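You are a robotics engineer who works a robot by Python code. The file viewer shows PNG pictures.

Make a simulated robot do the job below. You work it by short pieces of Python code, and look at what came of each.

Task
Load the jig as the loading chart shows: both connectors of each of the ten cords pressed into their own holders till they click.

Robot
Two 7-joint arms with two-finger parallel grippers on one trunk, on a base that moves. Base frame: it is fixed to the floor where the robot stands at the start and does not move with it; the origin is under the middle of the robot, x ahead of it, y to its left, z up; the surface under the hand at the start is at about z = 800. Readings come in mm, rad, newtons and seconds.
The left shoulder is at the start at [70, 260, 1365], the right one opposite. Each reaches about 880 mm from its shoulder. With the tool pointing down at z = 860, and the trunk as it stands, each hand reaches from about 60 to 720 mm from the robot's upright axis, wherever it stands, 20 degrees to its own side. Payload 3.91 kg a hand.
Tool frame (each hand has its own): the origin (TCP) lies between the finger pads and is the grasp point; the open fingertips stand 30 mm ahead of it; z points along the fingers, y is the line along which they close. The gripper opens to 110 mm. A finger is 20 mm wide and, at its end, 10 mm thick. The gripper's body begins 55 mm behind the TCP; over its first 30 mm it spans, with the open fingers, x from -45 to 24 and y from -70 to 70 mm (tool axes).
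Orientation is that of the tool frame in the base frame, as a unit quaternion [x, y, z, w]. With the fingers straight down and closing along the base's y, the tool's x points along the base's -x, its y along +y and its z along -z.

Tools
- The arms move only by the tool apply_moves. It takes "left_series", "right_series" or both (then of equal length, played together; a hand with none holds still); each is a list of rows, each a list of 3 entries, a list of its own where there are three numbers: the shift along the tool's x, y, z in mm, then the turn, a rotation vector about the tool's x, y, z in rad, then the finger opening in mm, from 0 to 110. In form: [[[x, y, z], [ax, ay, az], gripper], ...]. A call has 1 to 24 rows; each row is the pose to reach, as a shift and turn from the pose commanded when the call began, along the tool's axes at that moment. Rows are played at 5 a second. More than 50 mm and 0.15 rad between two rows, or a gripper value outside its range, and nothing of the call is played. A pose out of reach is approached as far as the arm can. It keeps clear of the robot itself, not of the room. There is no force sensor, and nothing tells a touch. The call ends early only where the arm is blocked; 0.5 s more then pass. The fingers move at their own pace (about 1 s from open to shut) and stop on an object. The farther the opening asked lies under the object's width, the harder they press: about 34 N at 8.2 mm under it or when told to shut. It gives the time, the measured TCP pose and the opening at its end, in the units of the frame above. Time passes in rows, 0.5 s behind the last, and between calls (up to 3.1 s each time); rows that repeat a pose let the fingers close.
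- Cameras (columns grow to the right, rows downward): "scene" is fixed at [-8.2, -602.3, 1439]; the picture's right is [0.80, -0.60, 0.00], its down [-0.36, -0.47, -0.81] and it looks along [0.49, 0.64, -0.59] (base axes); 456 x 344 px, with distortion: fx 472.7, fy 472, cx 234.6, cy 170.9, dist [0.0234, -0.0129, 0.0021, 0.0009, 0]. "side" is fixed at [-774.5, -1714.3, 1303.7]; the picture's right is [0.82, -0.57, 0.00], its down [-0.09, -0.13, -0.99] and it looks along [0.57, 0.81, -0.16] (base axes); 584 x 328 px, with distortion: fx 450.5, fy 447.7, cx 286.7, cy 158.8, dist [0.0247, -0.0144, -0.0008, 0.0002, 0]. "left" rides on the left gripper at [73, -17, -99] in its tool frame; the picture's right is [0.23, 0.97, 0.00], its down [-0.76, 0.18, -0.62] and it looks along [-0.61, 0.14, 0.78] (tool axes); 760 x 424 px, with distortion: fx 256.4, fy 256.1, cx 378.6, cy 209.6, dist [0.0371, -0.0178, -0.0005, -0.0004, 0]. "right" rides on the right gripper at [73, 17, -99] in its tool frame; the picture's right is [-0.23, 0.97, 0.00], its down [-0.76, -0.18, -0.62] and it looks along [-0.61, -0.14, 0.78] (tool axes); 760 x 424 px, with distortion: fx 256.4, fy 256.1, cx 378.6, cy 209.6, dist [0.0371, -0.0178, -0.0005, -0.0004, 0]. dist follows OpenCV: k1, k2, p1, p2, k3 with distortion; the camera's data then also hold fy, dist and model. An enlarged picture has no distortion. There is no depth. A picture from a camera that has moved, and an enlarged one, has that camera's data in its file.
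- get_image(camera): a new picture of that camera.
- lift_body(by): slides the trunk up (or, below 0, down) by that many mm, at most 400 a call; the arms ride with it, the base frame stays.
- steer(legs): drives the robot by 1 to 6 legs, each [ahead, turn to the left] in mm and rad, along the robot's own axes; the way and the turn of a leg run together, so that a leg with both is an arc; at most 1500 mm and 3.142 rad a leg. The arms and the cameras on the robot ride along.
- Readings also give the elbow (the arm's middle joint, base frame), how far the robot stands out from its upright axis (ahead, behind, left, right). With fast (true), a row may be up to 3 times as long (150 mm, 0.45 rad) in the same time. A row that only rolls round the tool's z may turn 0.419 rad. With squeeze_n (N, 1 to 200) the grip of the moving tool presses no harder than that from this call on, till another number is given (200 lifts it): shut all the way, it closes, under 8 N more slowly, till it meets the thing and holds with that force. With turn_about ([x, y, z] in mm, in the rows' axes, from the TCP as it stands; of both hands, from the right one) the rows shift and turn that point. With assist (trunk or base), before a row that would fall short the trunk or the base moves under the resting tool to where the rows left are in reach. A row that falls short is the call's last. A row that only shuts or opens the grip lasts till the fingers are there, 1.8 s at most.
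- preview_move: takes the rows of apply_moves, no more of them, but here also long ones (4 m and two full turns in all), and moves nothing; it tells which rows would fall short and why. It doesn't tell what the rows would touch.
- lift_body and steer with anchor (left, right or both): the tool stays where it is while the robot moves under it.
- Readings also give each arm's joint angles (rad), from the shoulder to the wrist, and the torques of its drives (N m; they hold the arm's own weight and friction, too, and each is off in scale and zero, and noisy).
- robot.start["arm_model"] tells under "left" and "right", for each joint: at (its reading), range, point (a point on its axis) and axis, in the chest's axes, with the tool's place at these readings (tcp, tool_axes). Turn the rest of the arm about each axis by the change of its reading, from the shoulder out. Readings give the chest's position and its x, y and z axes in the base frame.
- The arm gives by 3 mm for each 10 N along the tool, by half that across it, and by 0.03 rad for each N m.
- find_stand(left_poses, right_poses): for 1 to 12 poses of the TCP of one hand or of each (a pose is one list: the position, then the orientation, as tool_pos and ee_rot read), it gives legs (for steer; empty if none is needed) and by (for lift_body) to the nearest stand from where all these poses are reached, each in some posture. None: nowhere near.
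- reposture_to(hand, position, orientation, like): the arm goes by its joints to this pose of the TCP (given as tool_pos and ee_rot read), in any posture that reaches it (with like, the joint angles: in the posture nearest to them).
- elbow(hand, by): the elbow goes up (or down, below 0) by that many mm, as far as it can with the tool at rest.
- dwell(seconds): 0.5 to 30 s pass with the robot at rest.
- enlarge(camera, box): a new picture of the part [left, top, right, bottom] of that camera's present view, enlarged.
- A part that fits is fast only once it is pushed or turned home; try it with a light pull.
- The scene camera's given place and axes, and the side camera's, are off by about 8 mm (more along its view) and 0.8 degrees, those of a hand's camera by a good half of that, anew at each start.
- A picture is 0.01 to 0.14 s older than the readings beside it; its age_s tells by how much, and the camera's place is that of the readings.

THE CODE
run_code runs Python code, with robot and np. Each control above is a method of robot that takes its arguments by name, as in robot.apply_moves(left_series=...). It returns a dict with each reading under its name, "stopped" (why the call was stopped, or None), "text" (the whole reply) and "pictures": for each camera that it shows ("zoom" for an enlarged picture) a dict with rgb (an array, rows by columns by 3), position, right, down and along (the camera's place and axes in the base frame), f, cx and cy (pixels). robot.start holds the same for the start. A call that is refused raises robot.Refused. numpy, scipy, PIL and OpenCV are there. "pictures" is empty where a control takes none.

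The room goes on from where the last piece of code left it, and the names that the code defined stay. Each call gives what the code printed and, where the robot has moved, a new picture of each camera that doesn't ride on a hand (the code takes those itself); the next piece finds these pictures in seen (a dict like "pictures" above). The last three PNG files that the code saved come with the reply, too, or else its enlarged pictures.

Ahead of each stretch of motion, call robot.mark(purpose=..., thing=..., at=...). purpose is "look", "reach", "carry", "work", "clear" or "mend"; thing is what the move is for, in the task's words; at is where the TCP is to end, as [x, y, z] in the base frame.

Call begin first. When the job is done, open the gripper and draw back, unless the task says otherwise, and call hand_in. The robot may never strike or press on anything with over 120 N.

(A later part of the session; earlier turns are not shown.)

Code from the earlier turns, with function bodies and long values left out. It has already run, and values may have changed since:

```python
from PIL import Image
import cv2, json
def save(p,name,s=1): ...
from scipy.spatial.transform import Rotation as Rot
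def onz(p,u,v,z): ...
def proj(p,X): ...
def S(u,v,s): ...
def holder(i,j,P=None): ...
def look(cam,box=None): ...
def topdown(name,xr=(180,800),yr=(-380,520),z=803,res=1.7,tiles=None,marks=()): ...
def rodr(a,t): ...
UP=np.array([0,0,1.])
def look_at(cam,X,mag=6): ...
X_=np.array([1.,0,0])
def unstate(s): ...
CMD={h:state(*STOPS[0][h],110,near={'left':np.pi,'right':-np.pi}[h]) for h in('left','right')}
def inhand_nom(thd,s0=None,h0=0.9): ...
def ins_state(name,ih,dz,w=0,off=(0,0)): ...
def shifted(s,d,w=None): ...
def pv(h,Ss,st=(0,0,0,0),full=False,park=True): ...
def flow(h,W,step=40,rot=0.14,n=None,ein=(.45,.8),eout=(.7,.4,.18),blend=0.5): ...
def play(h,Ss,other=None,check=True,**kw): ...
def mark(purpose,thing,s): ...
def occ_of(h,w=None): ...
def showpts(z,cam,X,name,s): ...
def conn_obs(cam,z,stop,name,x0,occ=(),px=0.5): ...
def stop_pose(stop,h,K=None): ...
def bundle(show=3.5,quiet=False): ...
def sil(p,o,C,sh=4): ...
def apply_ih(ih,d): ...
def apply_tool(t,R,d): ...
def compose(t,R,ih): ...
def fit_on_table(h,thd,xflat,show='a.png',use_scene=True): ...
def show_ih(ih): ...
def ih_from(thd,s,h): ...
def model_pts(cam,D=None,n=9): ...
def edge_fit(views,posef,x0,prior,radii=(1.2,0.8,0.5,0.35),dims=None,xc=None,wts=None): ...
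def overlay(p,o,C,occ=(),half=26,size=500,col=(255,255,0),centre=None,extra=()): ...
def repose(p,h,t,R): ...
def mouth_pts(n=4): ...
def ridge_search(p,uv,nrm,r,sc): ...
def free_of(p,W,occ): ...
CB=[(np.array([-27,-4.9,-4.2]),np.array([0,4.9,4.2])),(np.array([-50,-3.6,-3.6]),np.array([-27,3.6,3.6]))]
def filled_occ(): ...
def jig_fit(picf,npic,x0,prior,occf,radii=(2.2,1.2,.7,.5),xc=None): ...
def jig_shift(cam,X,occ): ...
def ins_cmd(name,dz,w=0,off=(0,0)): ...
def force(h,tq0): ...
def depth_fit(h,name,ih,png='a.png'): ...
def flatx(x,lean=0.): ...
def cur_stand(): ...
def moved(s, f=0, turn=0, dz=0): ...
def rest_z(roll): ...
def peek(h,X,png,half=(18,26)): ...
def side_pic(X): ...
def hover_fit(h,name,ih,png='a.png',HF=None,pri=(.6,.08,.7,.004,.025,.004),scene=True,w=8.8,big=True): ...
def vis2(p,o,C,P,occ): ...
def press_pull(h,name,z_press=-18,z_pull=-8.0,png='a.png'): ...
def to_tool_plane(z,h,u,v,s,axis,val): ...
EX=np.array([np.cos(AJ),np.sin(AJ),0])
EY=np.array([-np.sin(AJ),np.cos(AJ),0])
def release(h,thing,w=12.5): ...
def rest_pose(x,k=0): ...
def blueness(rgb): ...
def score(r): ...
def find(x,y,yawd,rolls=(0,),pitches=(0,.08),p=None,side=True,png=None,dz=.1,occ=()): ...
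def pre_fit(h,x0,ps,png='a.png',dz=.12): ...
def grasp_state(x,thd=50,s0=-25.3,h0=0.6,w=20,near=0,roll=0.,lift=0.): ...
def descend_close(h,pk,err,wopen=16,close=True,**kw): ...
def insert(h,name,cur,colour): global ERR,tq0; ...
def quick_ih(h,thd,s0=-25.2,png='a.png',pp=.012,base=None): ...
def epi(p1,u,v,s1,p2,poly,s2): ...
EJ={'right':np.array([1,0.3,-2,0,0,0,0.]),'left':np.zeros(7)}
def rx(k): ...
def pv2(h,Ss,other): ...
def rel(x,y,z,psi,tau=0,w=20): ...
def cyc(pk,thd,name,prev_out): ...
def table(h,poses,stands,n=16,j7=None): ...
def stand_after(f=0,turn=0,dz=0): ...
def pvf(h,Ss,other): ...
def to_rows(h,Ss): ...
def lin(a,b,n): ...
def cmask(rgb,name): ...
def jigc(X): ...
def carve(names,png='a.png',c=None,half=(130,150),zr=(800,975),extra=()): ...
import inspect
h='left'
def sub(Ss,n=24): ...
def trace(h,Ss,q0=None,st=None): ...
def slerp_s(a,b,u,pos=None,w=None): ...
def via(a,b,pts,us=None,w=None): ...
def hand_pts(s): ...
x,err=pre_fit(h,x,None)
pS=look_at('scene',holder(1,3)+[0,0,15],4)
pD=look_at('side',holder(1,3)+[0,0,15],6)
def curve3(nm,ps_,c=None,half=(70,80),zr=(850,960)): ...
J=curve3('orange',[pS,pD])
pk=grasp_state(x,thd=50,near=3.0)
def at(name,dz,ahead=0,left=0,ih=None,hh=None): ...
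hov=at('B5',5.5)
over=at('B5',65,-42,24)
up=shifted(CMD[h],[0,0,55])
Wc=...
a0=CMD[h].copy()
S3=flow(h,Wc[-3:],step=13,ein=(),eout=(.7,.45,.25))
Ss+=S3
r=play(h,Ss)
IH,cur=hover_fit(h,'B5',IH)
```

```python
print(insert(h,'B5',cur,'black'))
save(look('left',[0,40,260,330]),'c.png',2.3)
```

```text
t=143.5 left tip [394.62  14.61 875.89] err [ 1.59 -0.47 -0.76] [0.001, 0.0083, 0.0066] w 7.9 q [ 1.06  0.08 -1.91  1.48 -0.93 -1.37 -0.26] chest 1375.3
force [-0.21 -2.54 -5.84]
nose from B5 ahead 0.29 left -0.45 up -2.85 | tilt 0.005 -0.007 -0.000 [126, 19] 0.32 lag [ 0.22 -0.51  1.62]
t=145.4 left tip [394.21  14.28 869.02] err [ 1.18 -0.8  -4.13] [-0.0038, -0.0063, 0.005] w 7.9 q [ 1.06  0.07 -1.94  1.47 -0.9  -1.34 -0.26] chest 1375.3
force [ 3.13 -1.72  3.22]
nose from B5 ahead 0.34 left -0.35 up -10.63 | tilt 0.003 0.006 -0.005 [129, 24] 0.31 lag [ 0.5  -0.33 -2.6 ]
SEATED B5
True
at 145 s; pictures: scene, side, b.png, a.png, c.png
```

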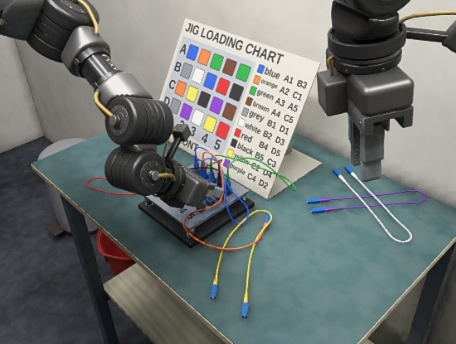

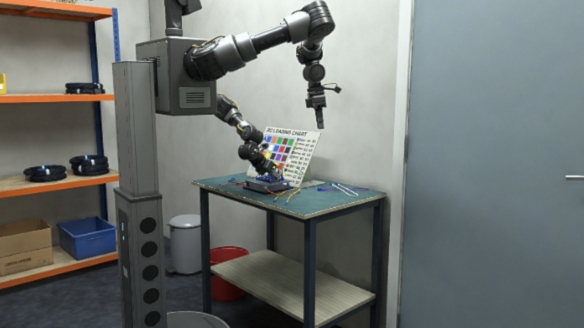

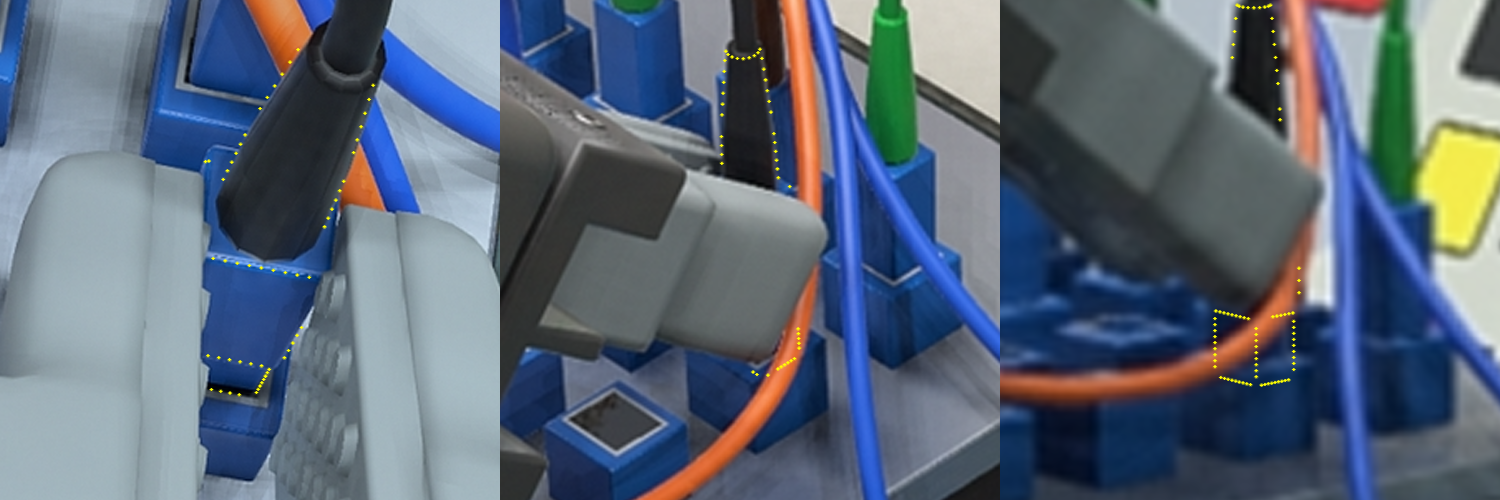

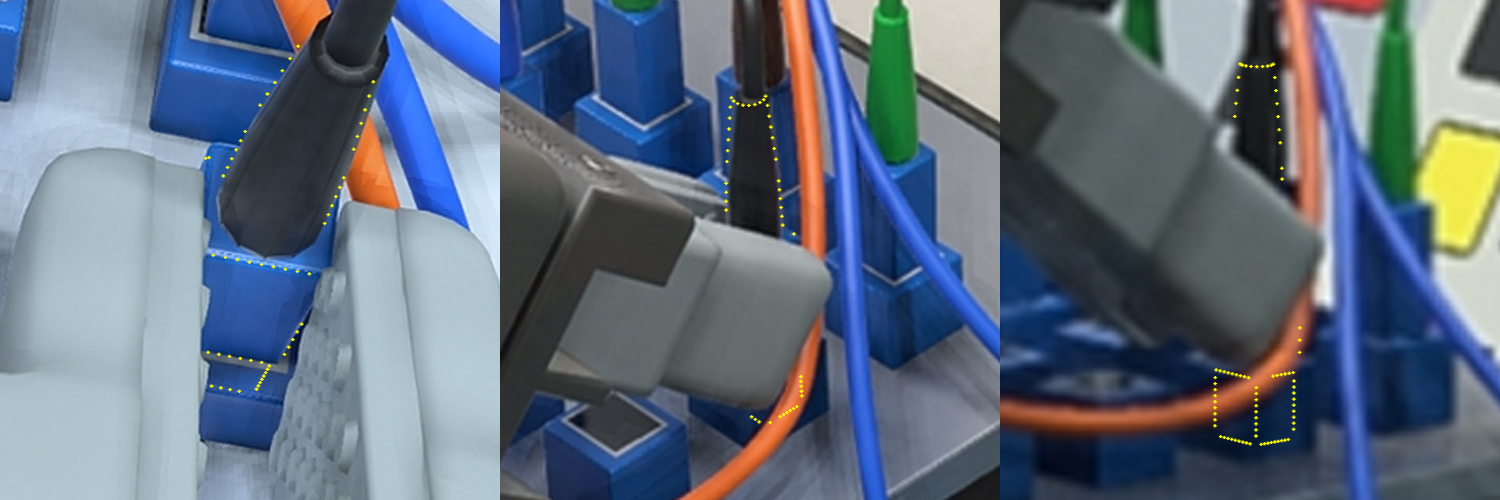

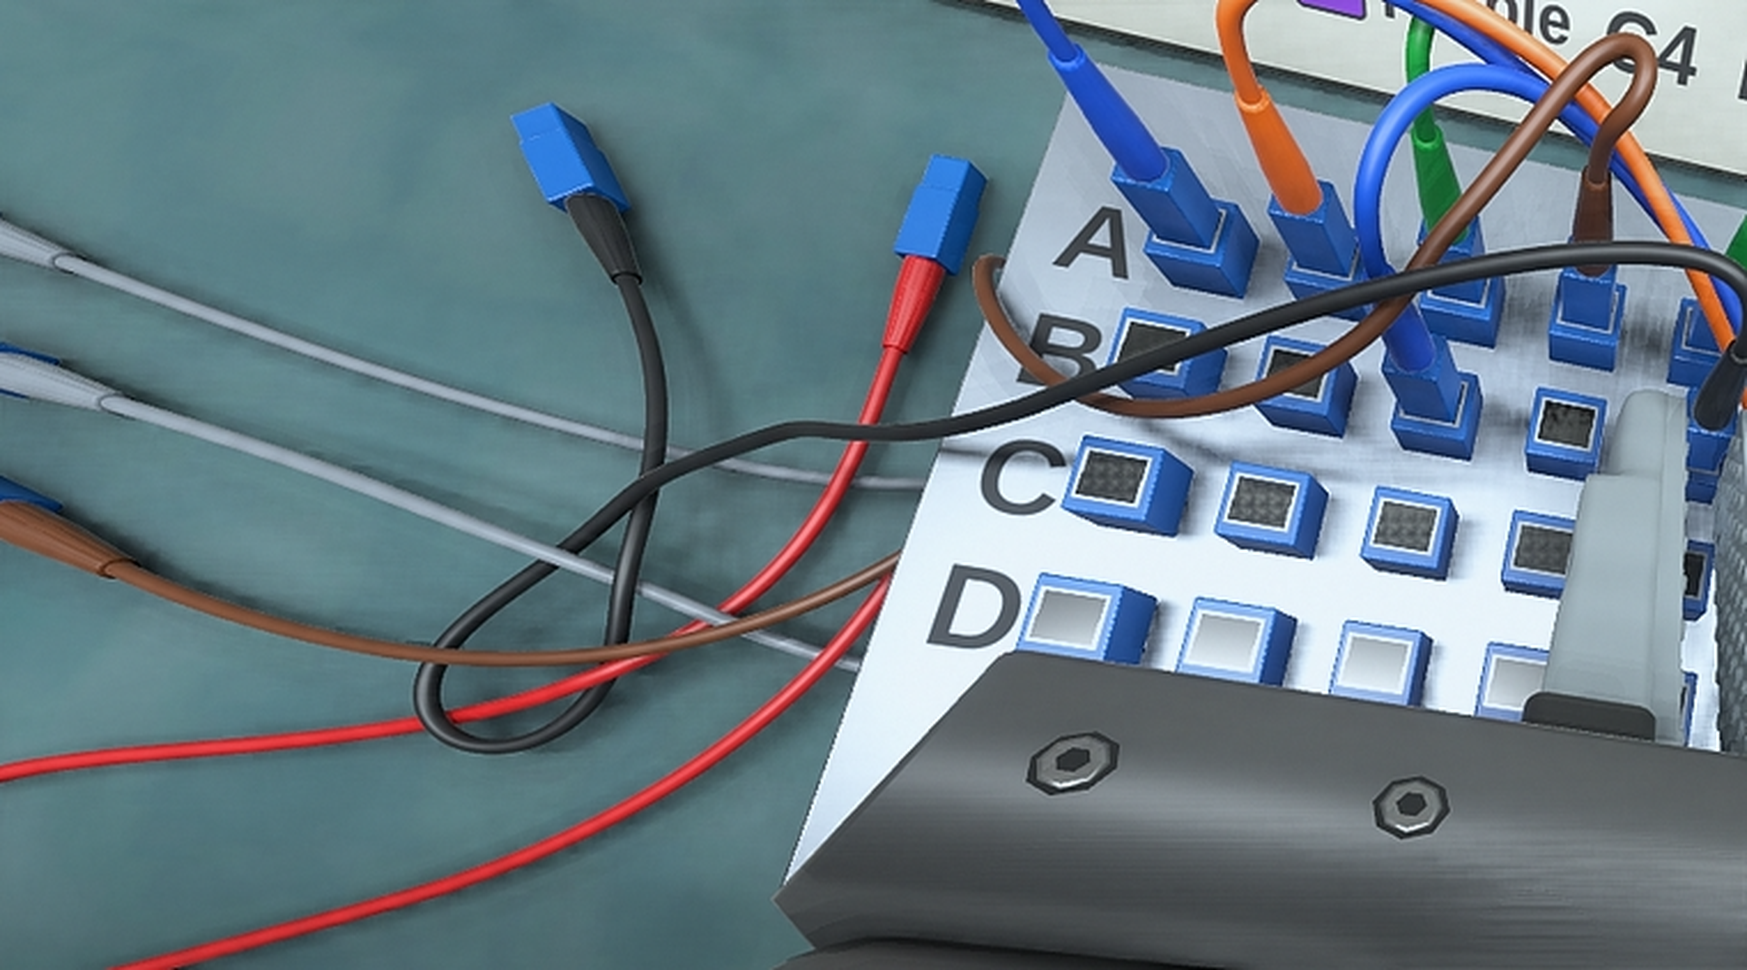

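```python
def topcam(name,pics,xr,yr,z=803,res=2.6,marks=()):
    xs=np.arange(xr[1],xr[0],-1/res);ys=np.arange(yr[1],yr[0],-1/res)
    X,Y=np.meshgrid(xs,ys,indexing='ij');P=np.stack([X.ravel(),Y.ravel(),np.full(X.size,z)],1);out=np.zeros(X.shape+(3,),np.uint8)
    for p in pics:
        uv=proj(p,P).astype(np.float32).reshape(X.shape+(2,));im=cv2.remap(p['rgb'],uv[...,0],uv[...,1],cv2.INTER_CUBIC)
        m=(uv[...,0]>1)&(uv[...,0]<p['rgb'].shape[1]-2)&(uv[...,1]>1)&(uv[...,1]<p['rgb'].shape[0]-2)&((P-p['position'])@p['along']>10).reshape(X.shape);out[m]=im[m]
    for x in range(int(np.ceil(xr[0]/50))*50,int(xr[1]),50):
        r=min(int((xr[1]-x)*res),out.shape[0]-1);out[r,::6]=255;cv2.putText(out,str(x),(2,r-3),0,0.5,(255,255,0),1)
    for y in range(int(np.ceil(yr[0]/50))*50,int(yr[1]),50):
        c=min(int((yr[1]-y)*res),out.shape[1]-1);out[::6,c]=255;cv2.putText(out,str(y),(c+2,14),0,0.5,(255,255,0),1)
    for m in marks: cv2.circle(out,(int((yr[1]-m[1])*res),int((xr[1]-m[0])*res)),3,(255,0,255),-1)
    Image.fromarray(out).save(name)
pL=look('left',[0,40,260,330]);topcam('a.png',[pL],(220,480),(90,400),res=3.4)
print(pL['position']);print([onz(pL,*S(u,v,2.3),846) for u,v in((1075,70),(790,870))])
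save(look_at('scene',[340,150,810],4),'b.png',2.2);save(look_at('side',[340,150,810],6),'c.png',2)
```

```text
[ 340.65   22.46 1006.56]
[array([440.52, 154.3 , 846.  ]), array([289.19, 134.36, 846.  ])]
at 145 s; pictures: a.png, b.png, c.png
```

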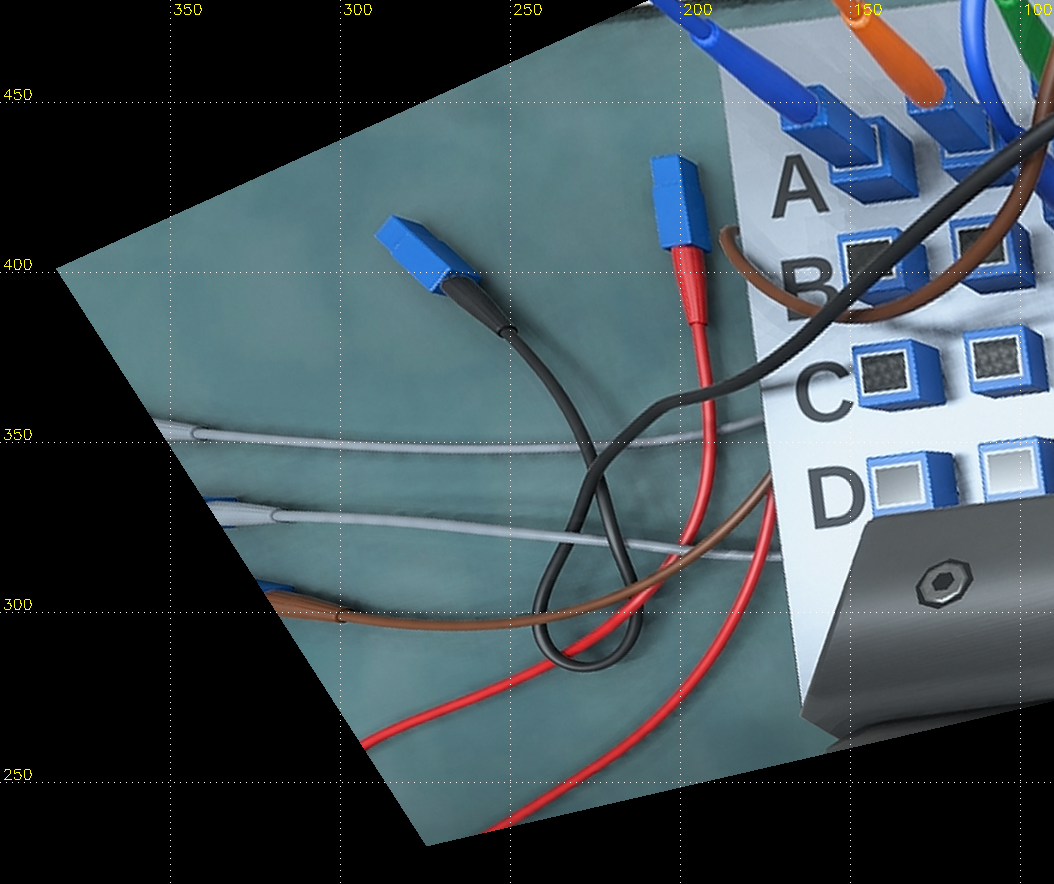

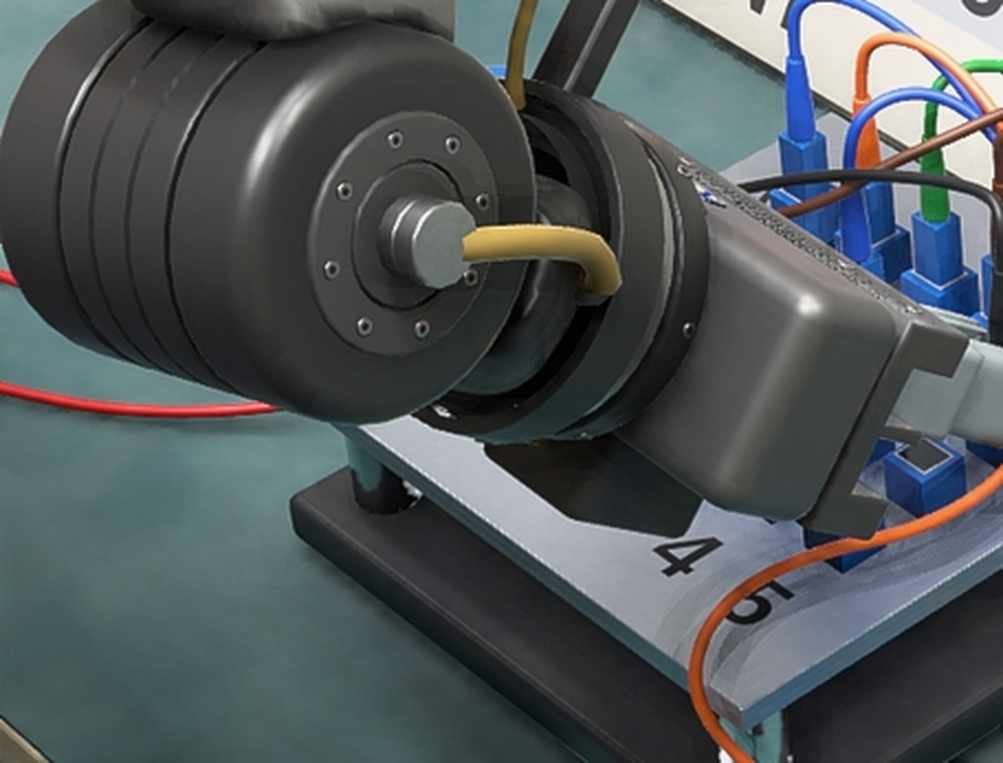

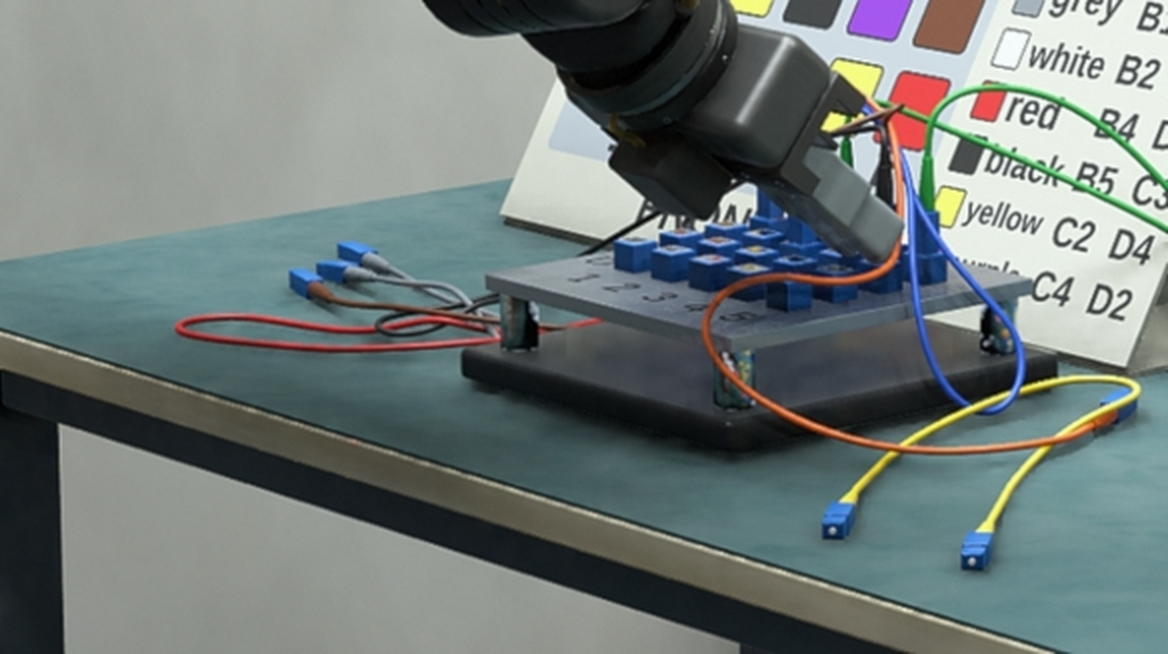

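```python
xb=np.array([312,350,np.radians(80),0,0.03,0]);pk=grasp_state(xb,thd=50,near=-1.6);up=shifted(pk,[0,0,55])
a=shifted(CMD[h],0,12.0);z=unstate(a)[1][:,2];out=shifted(a,-55*z+[0,0,6])
mid=np.array([325,175,940,-0.35,0.45,0,20])
print(pv(h,[out,(out+mid)/2,mid,(mid+up)/2,up,pk],park=False,full=True)[:200])
out=release(h,'black connector in B5',w=12.0);mark('reach','brown connector',pk)
r=play(h,flow(h,[out,np.array([328,60,930,0.0,0.75,0,20]),mid],ein=(.25,.5,.8),eout=(.7,.4)));print(r['left_elbow'])
save(look('left'),'b.png',1.8)
topcam('a.png',[look('left'),look('left',[190,0,570,212]),look('left',[190,106,570,318])],(200,480),(90,430),res=3.4)
```

```text
every row is in reach
t=146.4 left tip [394.72  15.77 870.95] err [ 1.69  0.69 -2.21] [-0.0019, 0.0065, 0.0034] w 11.6 q [ 1.06  0.07 -1.94  1.47 -0.9  -1.35 -0.26] chest 1377.0
Traceback (most recent call last):
  File "code93", line 6, in <module>
    r=play(h,flow(h,[out,np.array([328,60,930,0.0,0.75,0,20]),mid],ein=(.25,.5,.8),eout=(.7,.4)));print(r['left_elbow'])
  File "code23", line 33, in play
    if 'every row' not in t: raise RuntimeError(t)
                             ^^^^^^^^^^^^^^^^^^^^^
RuntimeError: left hand would fall short: row 7, 8, 9 (row 7: the arm would meet the robot's body; short by 18.0 mm and 0.07 rad; another posture of the arm reaches the last pose; with assist the robot looks for a place from which the rows are in reach)
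at 146 s; pictures: scene, side
```

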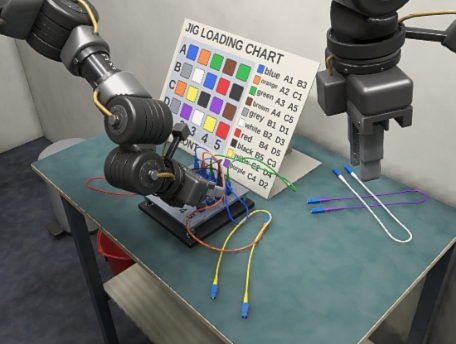

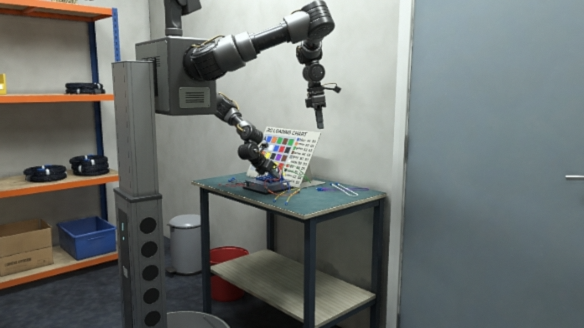

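```python
def tryp(h,W,show=True,**kw):
    Ss=flow(h,W,**kw);t=pv(h,sub(Ss),park=False);T=trace(h,Ss)
    if show: print(len(Ss),t,'q3 max %.2f j5 min %.2f j6 min %.2f j2 min %.2f'%(T[:,2].max(),T[:,4].min(),T[:,5].min(),T[:,1].min()),'end',T[-1,:7])
    return Ss
for m1,m2 in [([335,50,922,-0.1,0.75,0],[335,175,930,-0.6,0.4,0]),([335,50,922,0.0,0.72,0.15],[335,175,930,-0.4,0.4,0.25]),([335,50,922,0.0,0.72,-0.15],[335,175,930,-0.4,0.4,-0.25]),([340,50,920,-0.15,0.7,0],[345,175,925,-0.8,0.3,0]),([340,50,920,0.05,0.6,0],[345,175,925,-0.4,0.2,0])]:
    Wt=[out,np.r_[m1,20],np.r_[m2,20]];tryp(h,Wt,ein=(.25,.5,.8));tryp(h,Wt+[shifted(up,[0,-20,30]),up,pk],ein=(.25,.5,.8));print()
```

```text
11 ok q3 max -1.48 j5 min -1.29 j6 min -1.60 j2 min 0.10 end [ 1.38  0.73 -1.99  1.96 -0.73 -0.52 -1.16]
24 ok q3 max -1.46 j5 min -1.30 j6 min -1.60 j2 min 0.10 end [ 1.27  0.17 -2.52  1.35 -1.17 -0.37 -1.9 ]

10 ok q3 max 0.31 j5 min -1.44 j6 min -1.74 j2 min -0.23 end [ 0.17 -0.23  0.31  1.98 -1.37 -1.74 -2.61]
23 L8,9,10,11,12,13,14,15,16,17,18,19,20,21,22,23:body q3 max 0.80 j5 min -1.47 j6 min -2.01 j2 min -0.40 end [ 0.46  0.34 -0.6   1.19 -1.47 -1.71 -3.  ]

11 ok q3 max -1.50 j5 min -1.22 j6 min -1.59 j2 min 0.09 end [ 1.45  0.77 -2.13  1.92 -0.49 -0.32 -1.  ]
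26 ok q3 max -1.48 j5 min -1.23 j6 min -1.58 j2 min 0.10 end [ 1.29  0.15 -2.57  1.35 -1.15 -0.35 -1.88]

12 ok q3 max -1.48 j5 min -1.26 j6 min -1.57 j2 min 0.10 end [ 1.42  0.67 -2.    1.84 -0.79 -0.33 -1.33]
24 ok q3 max -1.48 j5 min -1.31 j6 min -1.57 j2 min 0.10 end [ 1.27  0.17 -2.51  1.34 -1.18 -0.38 -1.9 ]

11 L8,9,10,11:body q3 max 0.61 j5 min -1.47 j6 min -1.99 j2 min -0.40 end [ 0.38 -0.4   0.61  1.78 -1.15 -1.99 -3.  ]
24 L8,9,10,11,12,13,14,15,16,17,18,19,20,21,22,23,24:body q3 max 0.81 j5 min -1.47 j6 min -2.01 j2 min -0.40 end [ 0.46  0.34 -0.6   1.19 -1.47 -1.71 -3.  ]
at 146 s; pictures: scene, side
```

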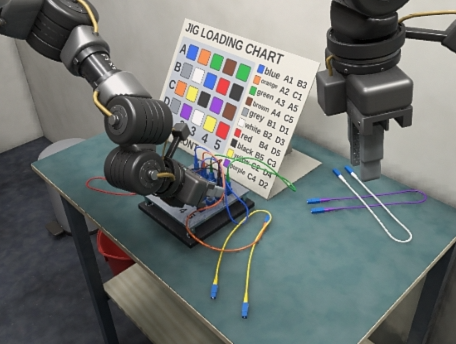

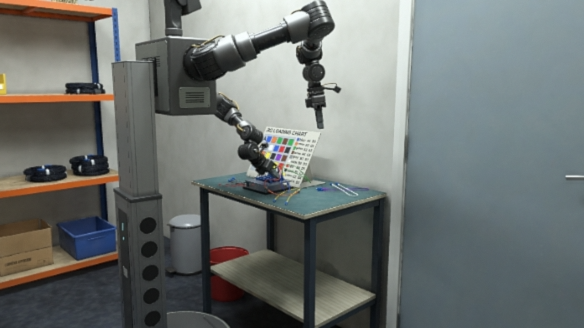

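```python
Ss=tryp(h,[out,np.r_[340,50,920,-0.15,0.7,-0.05,20],np.r_[340,185,925,-0.75,0.33,-0.05,20]],ein=(.25,.5,.8),eout=(.7,.4))
r=play(h,Ss);print(r['left_elbow'])
save(look('left'),'b.png',1.8)
topcam('a.png',[look('left'),look('left',[190,0,570,212]),look('left',[190,106,570,318])],(200,480),(90,430),res=3.4)
```

```text
11 ok q3 max -1.51 j5 min -1.24 j6 min -1.55 j2 min 0.10 end [ 1.52  0.67 -2.2   1.86 -0.61 -0.28 -1.27]
t=149.0 left tip [341.49 183.   923.13] err [ 1.49 -2.   -1.87] [-0.0044, 0.0041, 0.0003] w 19.5 q [ 1.51  0.68 -2.17  1.86 -0.63 -0.27 -1.29] chest 1375.0
[212.6, 443.3, 1339.5]
at 149 s; pictures: scene, side, b.png, a.png
```

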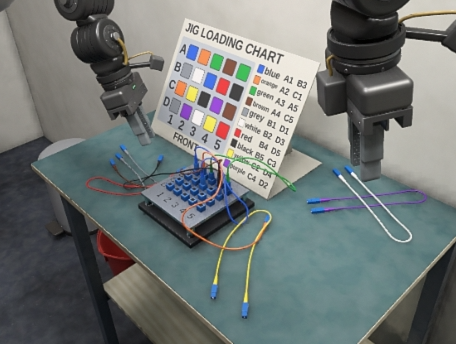

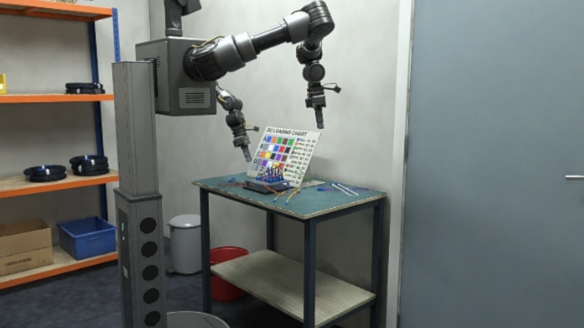

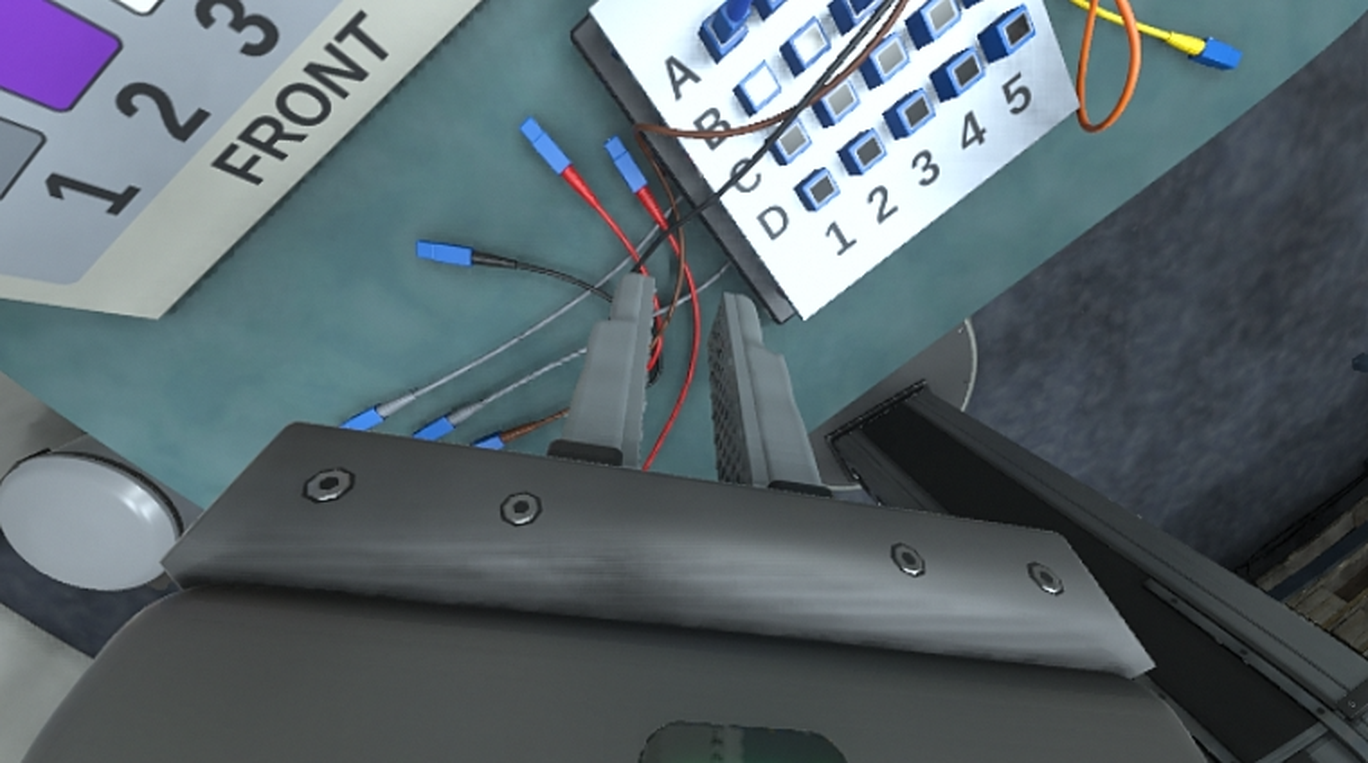

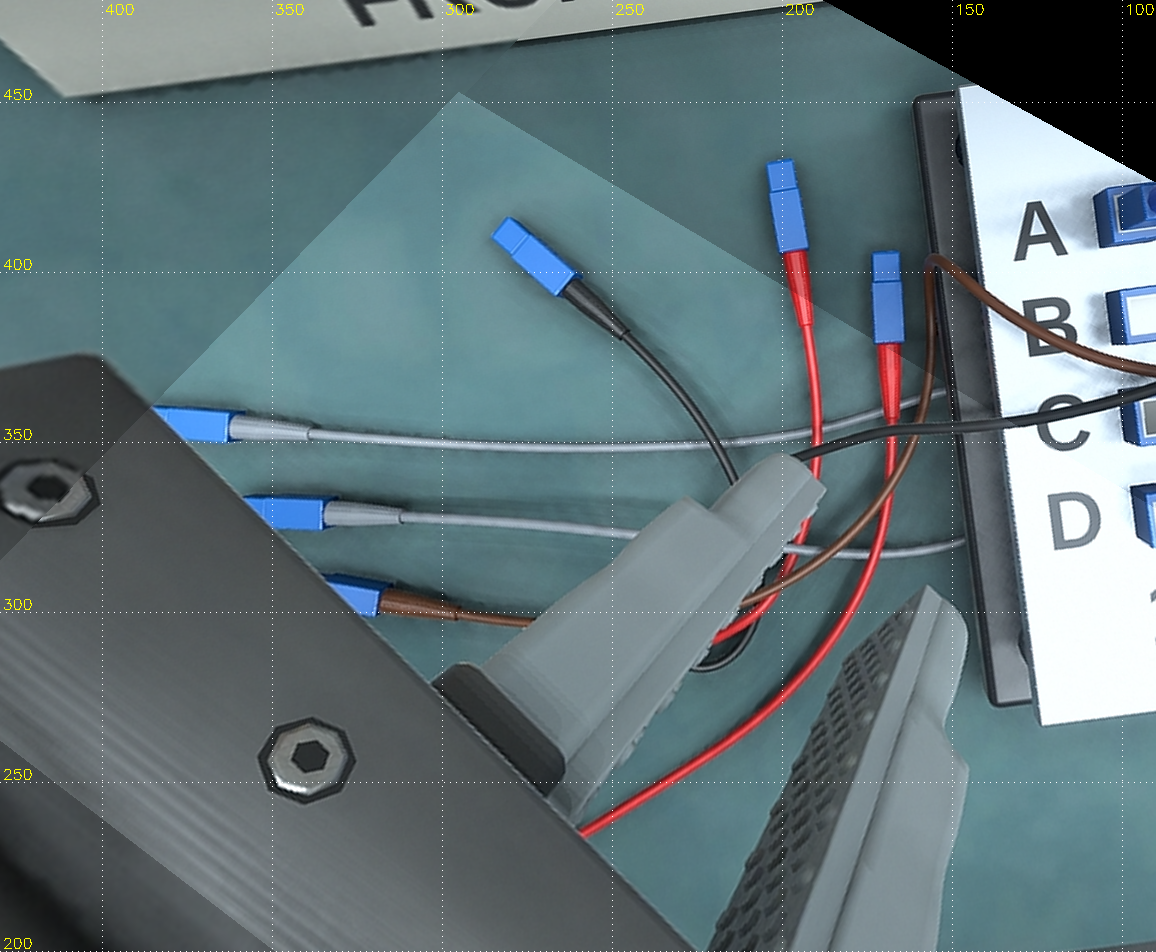

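```python
x,ps=find(308,346,82,rolls=(0,-0.4,0.4,-0.78,0.78),png='a.png')
save(look_at('left',[303,320,803],6),'b.png',1.4)
topdown('c.png',xr=(200,480),yr=(130,430),res=3.2,tiles=[[l,t,l+80,t+60] for t in(130,165) for l in(60,115)])
```

```text
conn [308.98 344.34] yaw 78.7 dz 0.1 pitch -0.7 roll 1.4 [127, 139] 0.4
Traceback (most recent call last):
  File "code96", line 3, in <module>
    topdown('c.png',xr=(200,480),yr=(130,430),res=3.2,tiles=[[l,t,l+80,t+60] for t in(130,165) for l in(60,115)])
    ~~~~~~~^^^^^^^^^^^^^^^^^^^^^^^^^^^^^^^^^^^^^^^^^^^^^^^^^^^^^^^^^^^^^^^^^^^^^^^^^^^^^^^^^^^^^^^^^^^^^^^^^^^^^^
  File "code12", line 18, in topdown
    r=int((xr[1]-x)*res);out[r,::6]=255;cv2.putText(out,str(x),(2,r-3),0,0.5,(255,255,0),1)
                         ~~~^^^^^^^
IndexError: index 896 is out of bounds for axis 0 with size 896
at 149 s; pictures: a.png, b.png
```

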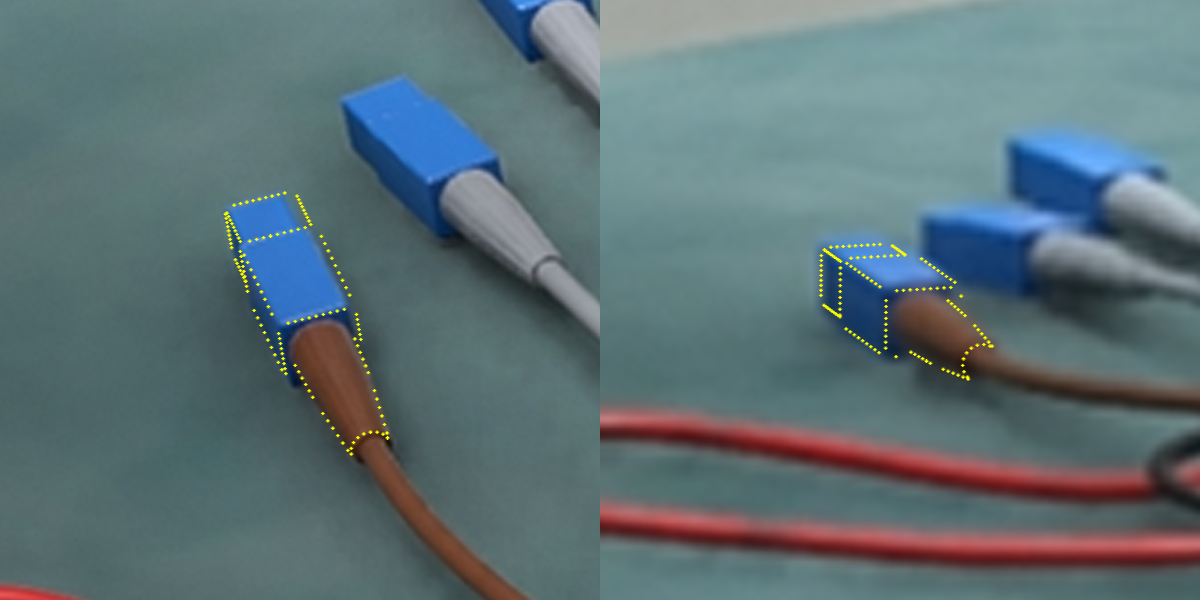

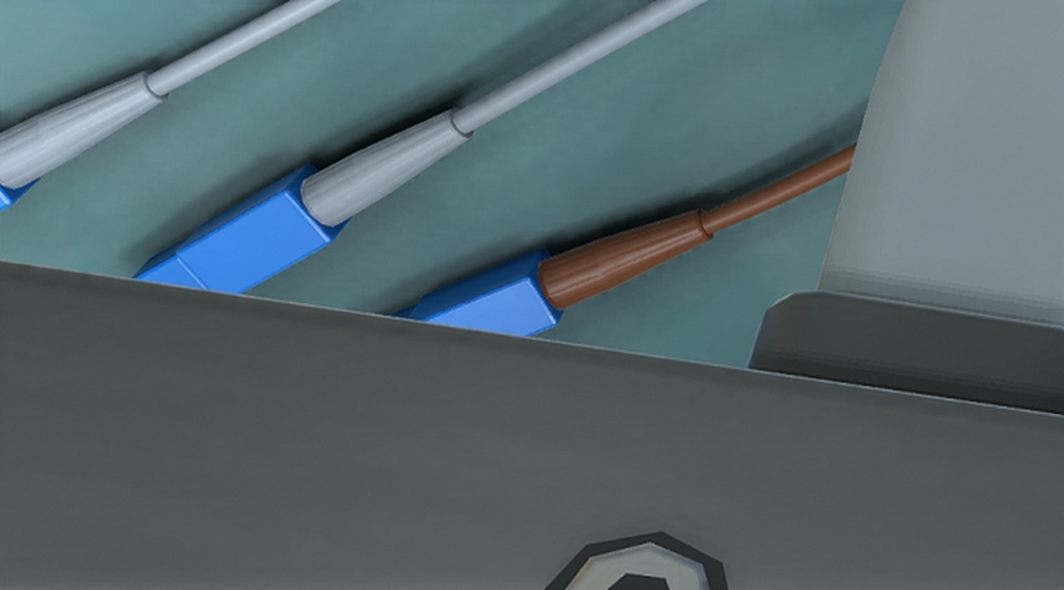

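```python
print(CB)
x,ps=find(308,346,82,rolls=(1.57,),png='a.png')
```

```text
[(array([-27. ,  -4.9,  -4.2]), array([0. , 4.9, 4.2])), (array([-50. ,  -3.6,  -3.6]), array([-27. ,   3.6,   3.6]))]
conn [308.52 343.31] yaw 79.1 dz -0.5 pitch 0.2 roll 85.7 [138, 133] 0.34
at 149 s; pictures: a.png
```

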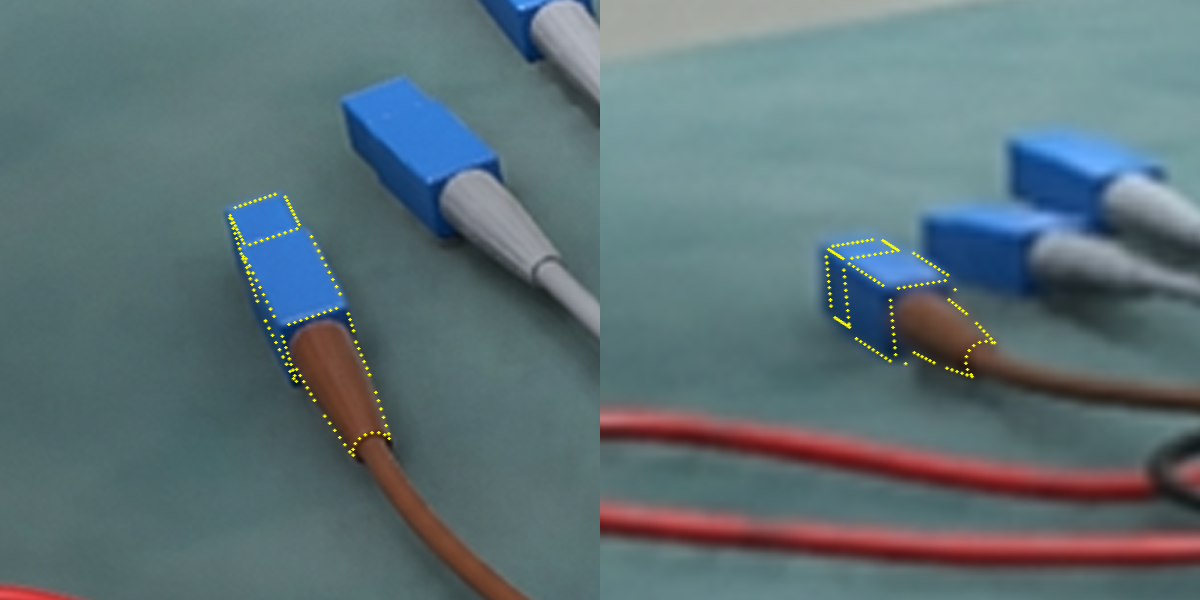

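```python
SRC={n:inspect.getsource(globals()[n]) for n in ['quick_ih','depth_fit','hover_fit']}
GW=8.8
exec(SRC['quick_ih'].replace('finger_boxes(8.8','finger_boxes(GW'));exec(SRC['depth_fit'].replace('w=8.8','w=GW'));exec(SRC['hover_fit'].replace('w=8.8,big','w=None,big').replace("    HF=holder_frame() if","    w=w or GW\n    HF=holder_frame() if"))
def apply_ih(ih,d):
    o,C=ih;d=np.array(d[:6],float)
    if abs(C[1,1])<.5: d=d[[0,2,1,3,5,4]]
    c=np.array([-20,0,0.]);Rn=C@Rot.from_rotvec(d[3:6]).as_matrix();return o+C@c+C@d[:3]-Rn@c,Rn
def show_ih(ih):
    o,C=ih;hb=3.8
    if abs(C[1,1])<.5:
        C=max([C@rodr(X_,s*np.pi/2) for s in(1,-1)],key=lambda M:M[1,1]*inhand_nom(50)[1][1,1]);hb=4.4
    c=C.T@(np.array([10,0,30.])-o);print(' slant %.2f deg, finger corner s %.2f h %.2f, nose y %.2f, yaw %.2f roll %.2f'%(np.degrees(np.arctan2(-C[0,0],C[2,0])),c[0],c[2]+hb,o[1],np.degrees(C[1,0]),np.degrees(C[1,2])))
def ih_narrow(thd,side,s0=-25.0,h0=0.6):
    o,G=inhand_nom(thd,s0,h0-0.6)
    return min([(o,G@rodr(X_,s*np.pi/2)) for s in(1,-1)],key=lambda ih:abs(ins_state('C5',ih,0)[3]-(0.13-side*np.pi/2)))
ihn=ih_narrow(45,+1);show_ih(ihn);print(ins_state('C5',ihn,5))
x[5]=np.pi/2;x[3]=0
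pk=grasp_state(x,thd=45,s0=-25.0,near=-1.6);up=shifted(pk,[0,0,55]);print(pk,hand_pts(pk)[:16].round())
Wr=[slerp_s(CMD[h],up,.65,[310,290,905],20),up,shifted(pk,[0,0,20])];Ss=tryp(h,Wr,ein=(.4,.8))
hov=at('C5',5.5,ih=ihn);over=at('C5',60,-55,22,ih=ihn)
Wc=[up]+via(up,over,[[285,260,925],[285,120,950]],[.3,.8],0)+[over,at('C5',4.5,-32,16,ih=ihn),at('C5',4.5,-2,12,ih=ihn),hov]
tryp(h,Wr+[pk]+Wc+[at('C5',-18,ih=ihn)]);print(pv(h,Wr+[pk]+Wc+[at('C5',-18,ih=ihn)],park=False))
```

```text
slant 45.00 deg, finger corner s -25.00 h 0.62, nose y 0.00, yaw 0.00 roll 0.00
[374.04  16.24 881.54  -1.44   0.79   0.     0.  ]
[305.12 325.72 807.66  -1.76  -0.78   0.    20.  ] [[369. 285. 900.]
 [365. 264. 921.]
 [231. 312. 900.]
 [227. 291. 921.]
 [359. 237. 851.]
 [355. 216. 872.]
 [222. 263. 851.]
 [218. 243. 872.]
 [322. 200. 851.]
 [316. 173. 879.]
 [243. 215. 851.]
 [238. 188. 879.]
 [316. 172. 822.]
 [311. 145. 851.]
 [238. 188. 822.]
 [232. 160. 851.]]
14 ok q3 max -2.18 j5 min -1.32 j6 min -0.35 j2 min 0.08 end [ 1.28  0.08 -2.57  1.36 -1.3  -0.35 -1.77]
29 ok q3 max -1.98 j5 min -1.32 j6 min -0.35 j2 min 0.08 end [ 1.16  0.45 -1.99  1.35 -0.25  0.19 -2.14]
ok
at 149 s; pictures: scene, side
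```

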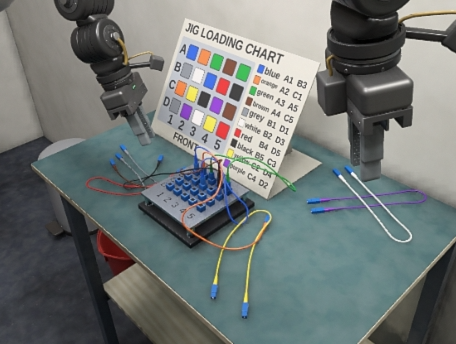

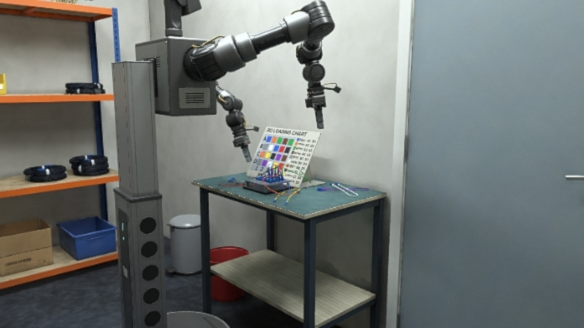

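```python
mark('reach','brown connector',pk);r=play(h,flow(h,Wr,ein=(.4,.8)))
x,err=pre_fit(h,x,ps);save(look_at('side',[290,180,840],6),'b.png',2)
```

```text
t=152.2 left tip [307.48 325.44 825.5 ] err [ 2.36 -0.28 -2.16] [0.0006, 0.0055, 0.0006] w 19.5 q [ 1.25  0.11 -2.48  1.32 -1.34 -0.4  -1.83] chest 1377.6
conn [307.9  342.98] yaw 79.8 dz 0.0 pitch 0.3 roll 89.9 tool corr [ 0.1   0.52 -0.08] [127, 133] 0.48
err [ 2.46  0.24 -2.24] [-0.0003, 0.0033, -0.0005]
at 152 s; pictures: scene, side, a.png, b.png
```

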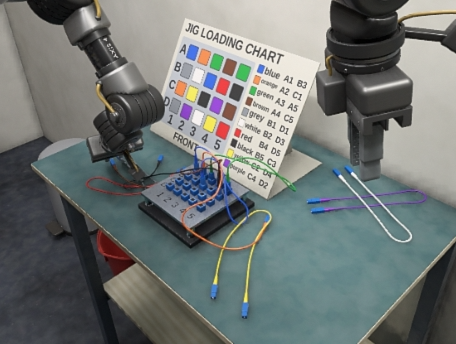

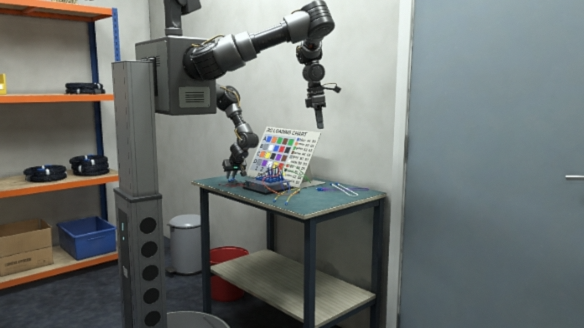

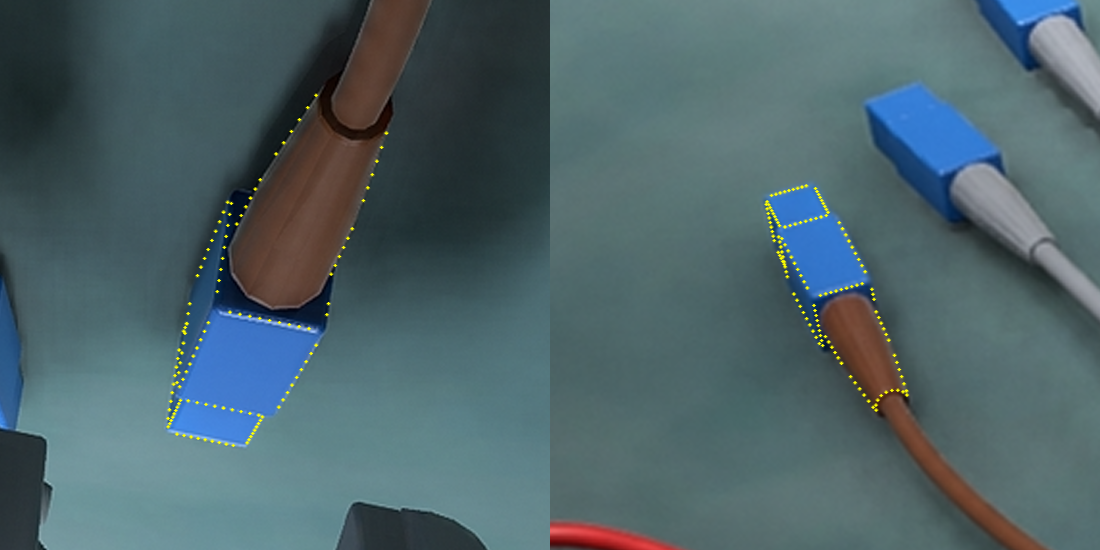

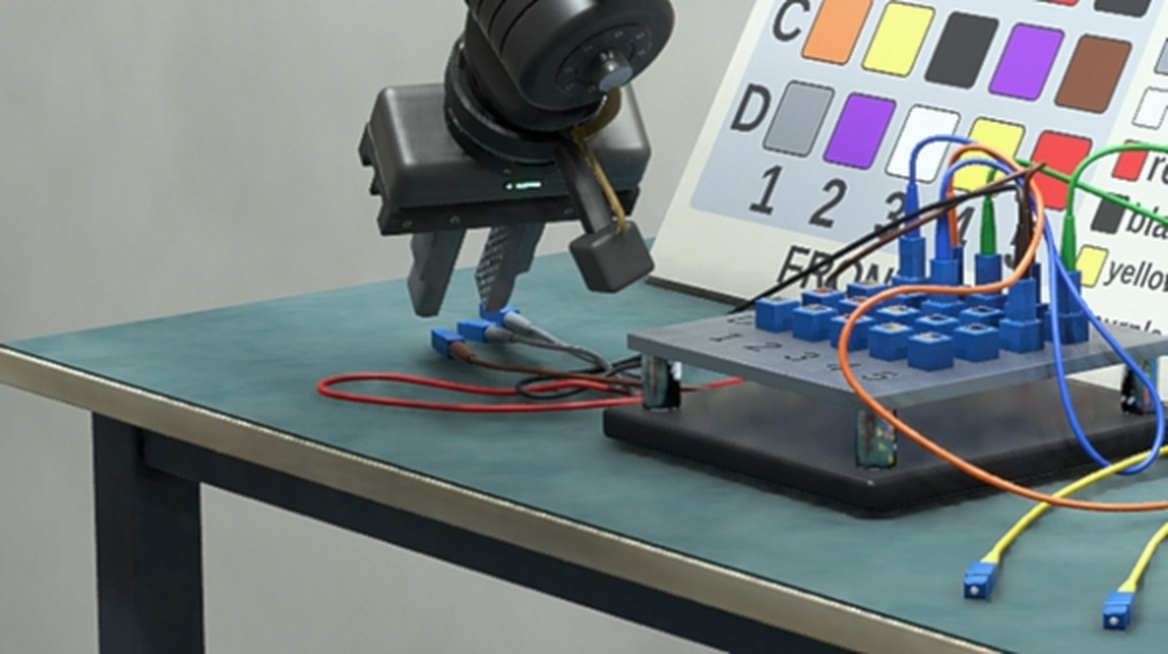

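```python
pk=grasp_state(x,thd=45,s0=-25.0,near=-1.6);r=descend_close(h,pk,err);GW=7.6
IH=quick_ih(h,45,png='a.png',base=ihn);print(r['left_gripper_width'])
```

```text
t=153.8 left tip [303.87 323.8  807.93] err [ 1.61 -1.31 -1.95] [-0.0047, 0.005, 0.0003] w 6.8 q [ 1.2   0.09 -2.5   1.25 -1.32 -0.4  -1.85] chest 1377.5
in hand [47] 0.29 slant 45.45 deg, finger corner s -26.30 h 1.00, nose y 0.08, yaw 0.26 roll 0.01
6.8
at 154 s; pictures: scene, side, a.png
```

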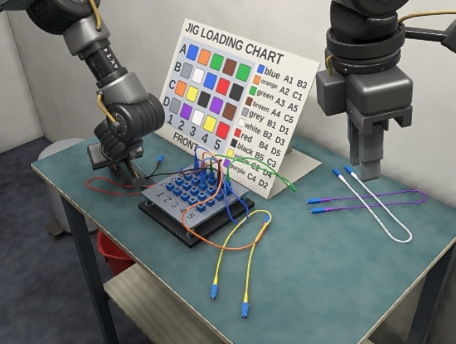

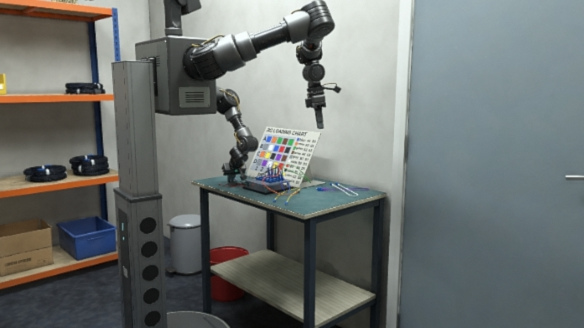

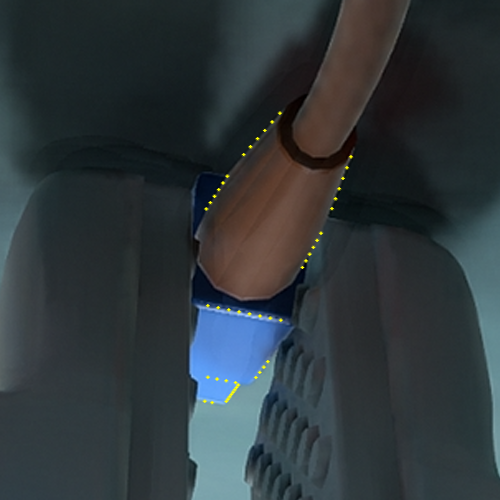

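```python
def carry(h,W,slow,step=13,ein=(.3,.6),check=True):
    Ss=flow(h,W,ein=ein,eout=(.7,.5,.4));a0=CMD[h].copy();CMD[h]=Ss[-1];S3=flow(h,slow,step=step,ein=(),eout=(.7,.45,.25));CMD[h]=a0;Ss+=S3
    T=trace(h,Ss);print(len(Ss),'rows; q3 max %.2f j5 min %.2f j6 min %.2f'%(T[:,2].max(),T[:,4].min(),T[:,5].min()))
    return play(h,Ss,check=check)
EJ['left']=np.array([1.2,-0.5,-2.2,0,0,0,0])
up=shifted(CMD[h],[0,0,55]);hov=at('C5',5.5);over=at('C5',60,-55,22)
mark('carry','brown connector to C5',hov)
r=carry(h,[up]+via(up,over,[[285,260,925],[285,120,950]],[.3,.8],0)+[over,at('C5',5,-38,18)],[at('C5',4.5,-4,14),hov])
IH,cur=hover_fit(h,'C5',IH);save(look_at('scene',holder(1,2)+[0,0,25],3.5),'c.png',2.2)
```

```text
23 rows; q3 max -1.89 j5 min -1.38 j6 min -0.40
t=158.7 left tip [372.55  16.02 883.79] err [-0.24 -1.05 -1.69] [-0.0038, 0.0013, 0.0043] w 6.8 q [ 1.15  0.49 -1.89  1.41 -0.33  0.16 -2.18] chest 1378.1
tool corr [ 1.1   1.4  -0.18] [0.0002, -0.0002, -0.0007] [6, 6] 0.26
in hand d [0.32 0.04 0.12] [0.001, -0.006, -0.001] depth 0.11 [47, 117, 108] 0.44 slant 45.77 deg, finger corner s -26.64 h 1.16, nose y 0.14, yaw 0.29 roll -0.05
NOSE from C5 ahead -0.22 left 0.82 up 5.41 | tilt about ahead 0.004 left -0.004 up -0.006
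at 159 s; pictures: scene, side, a.png, b.png, c.png
```

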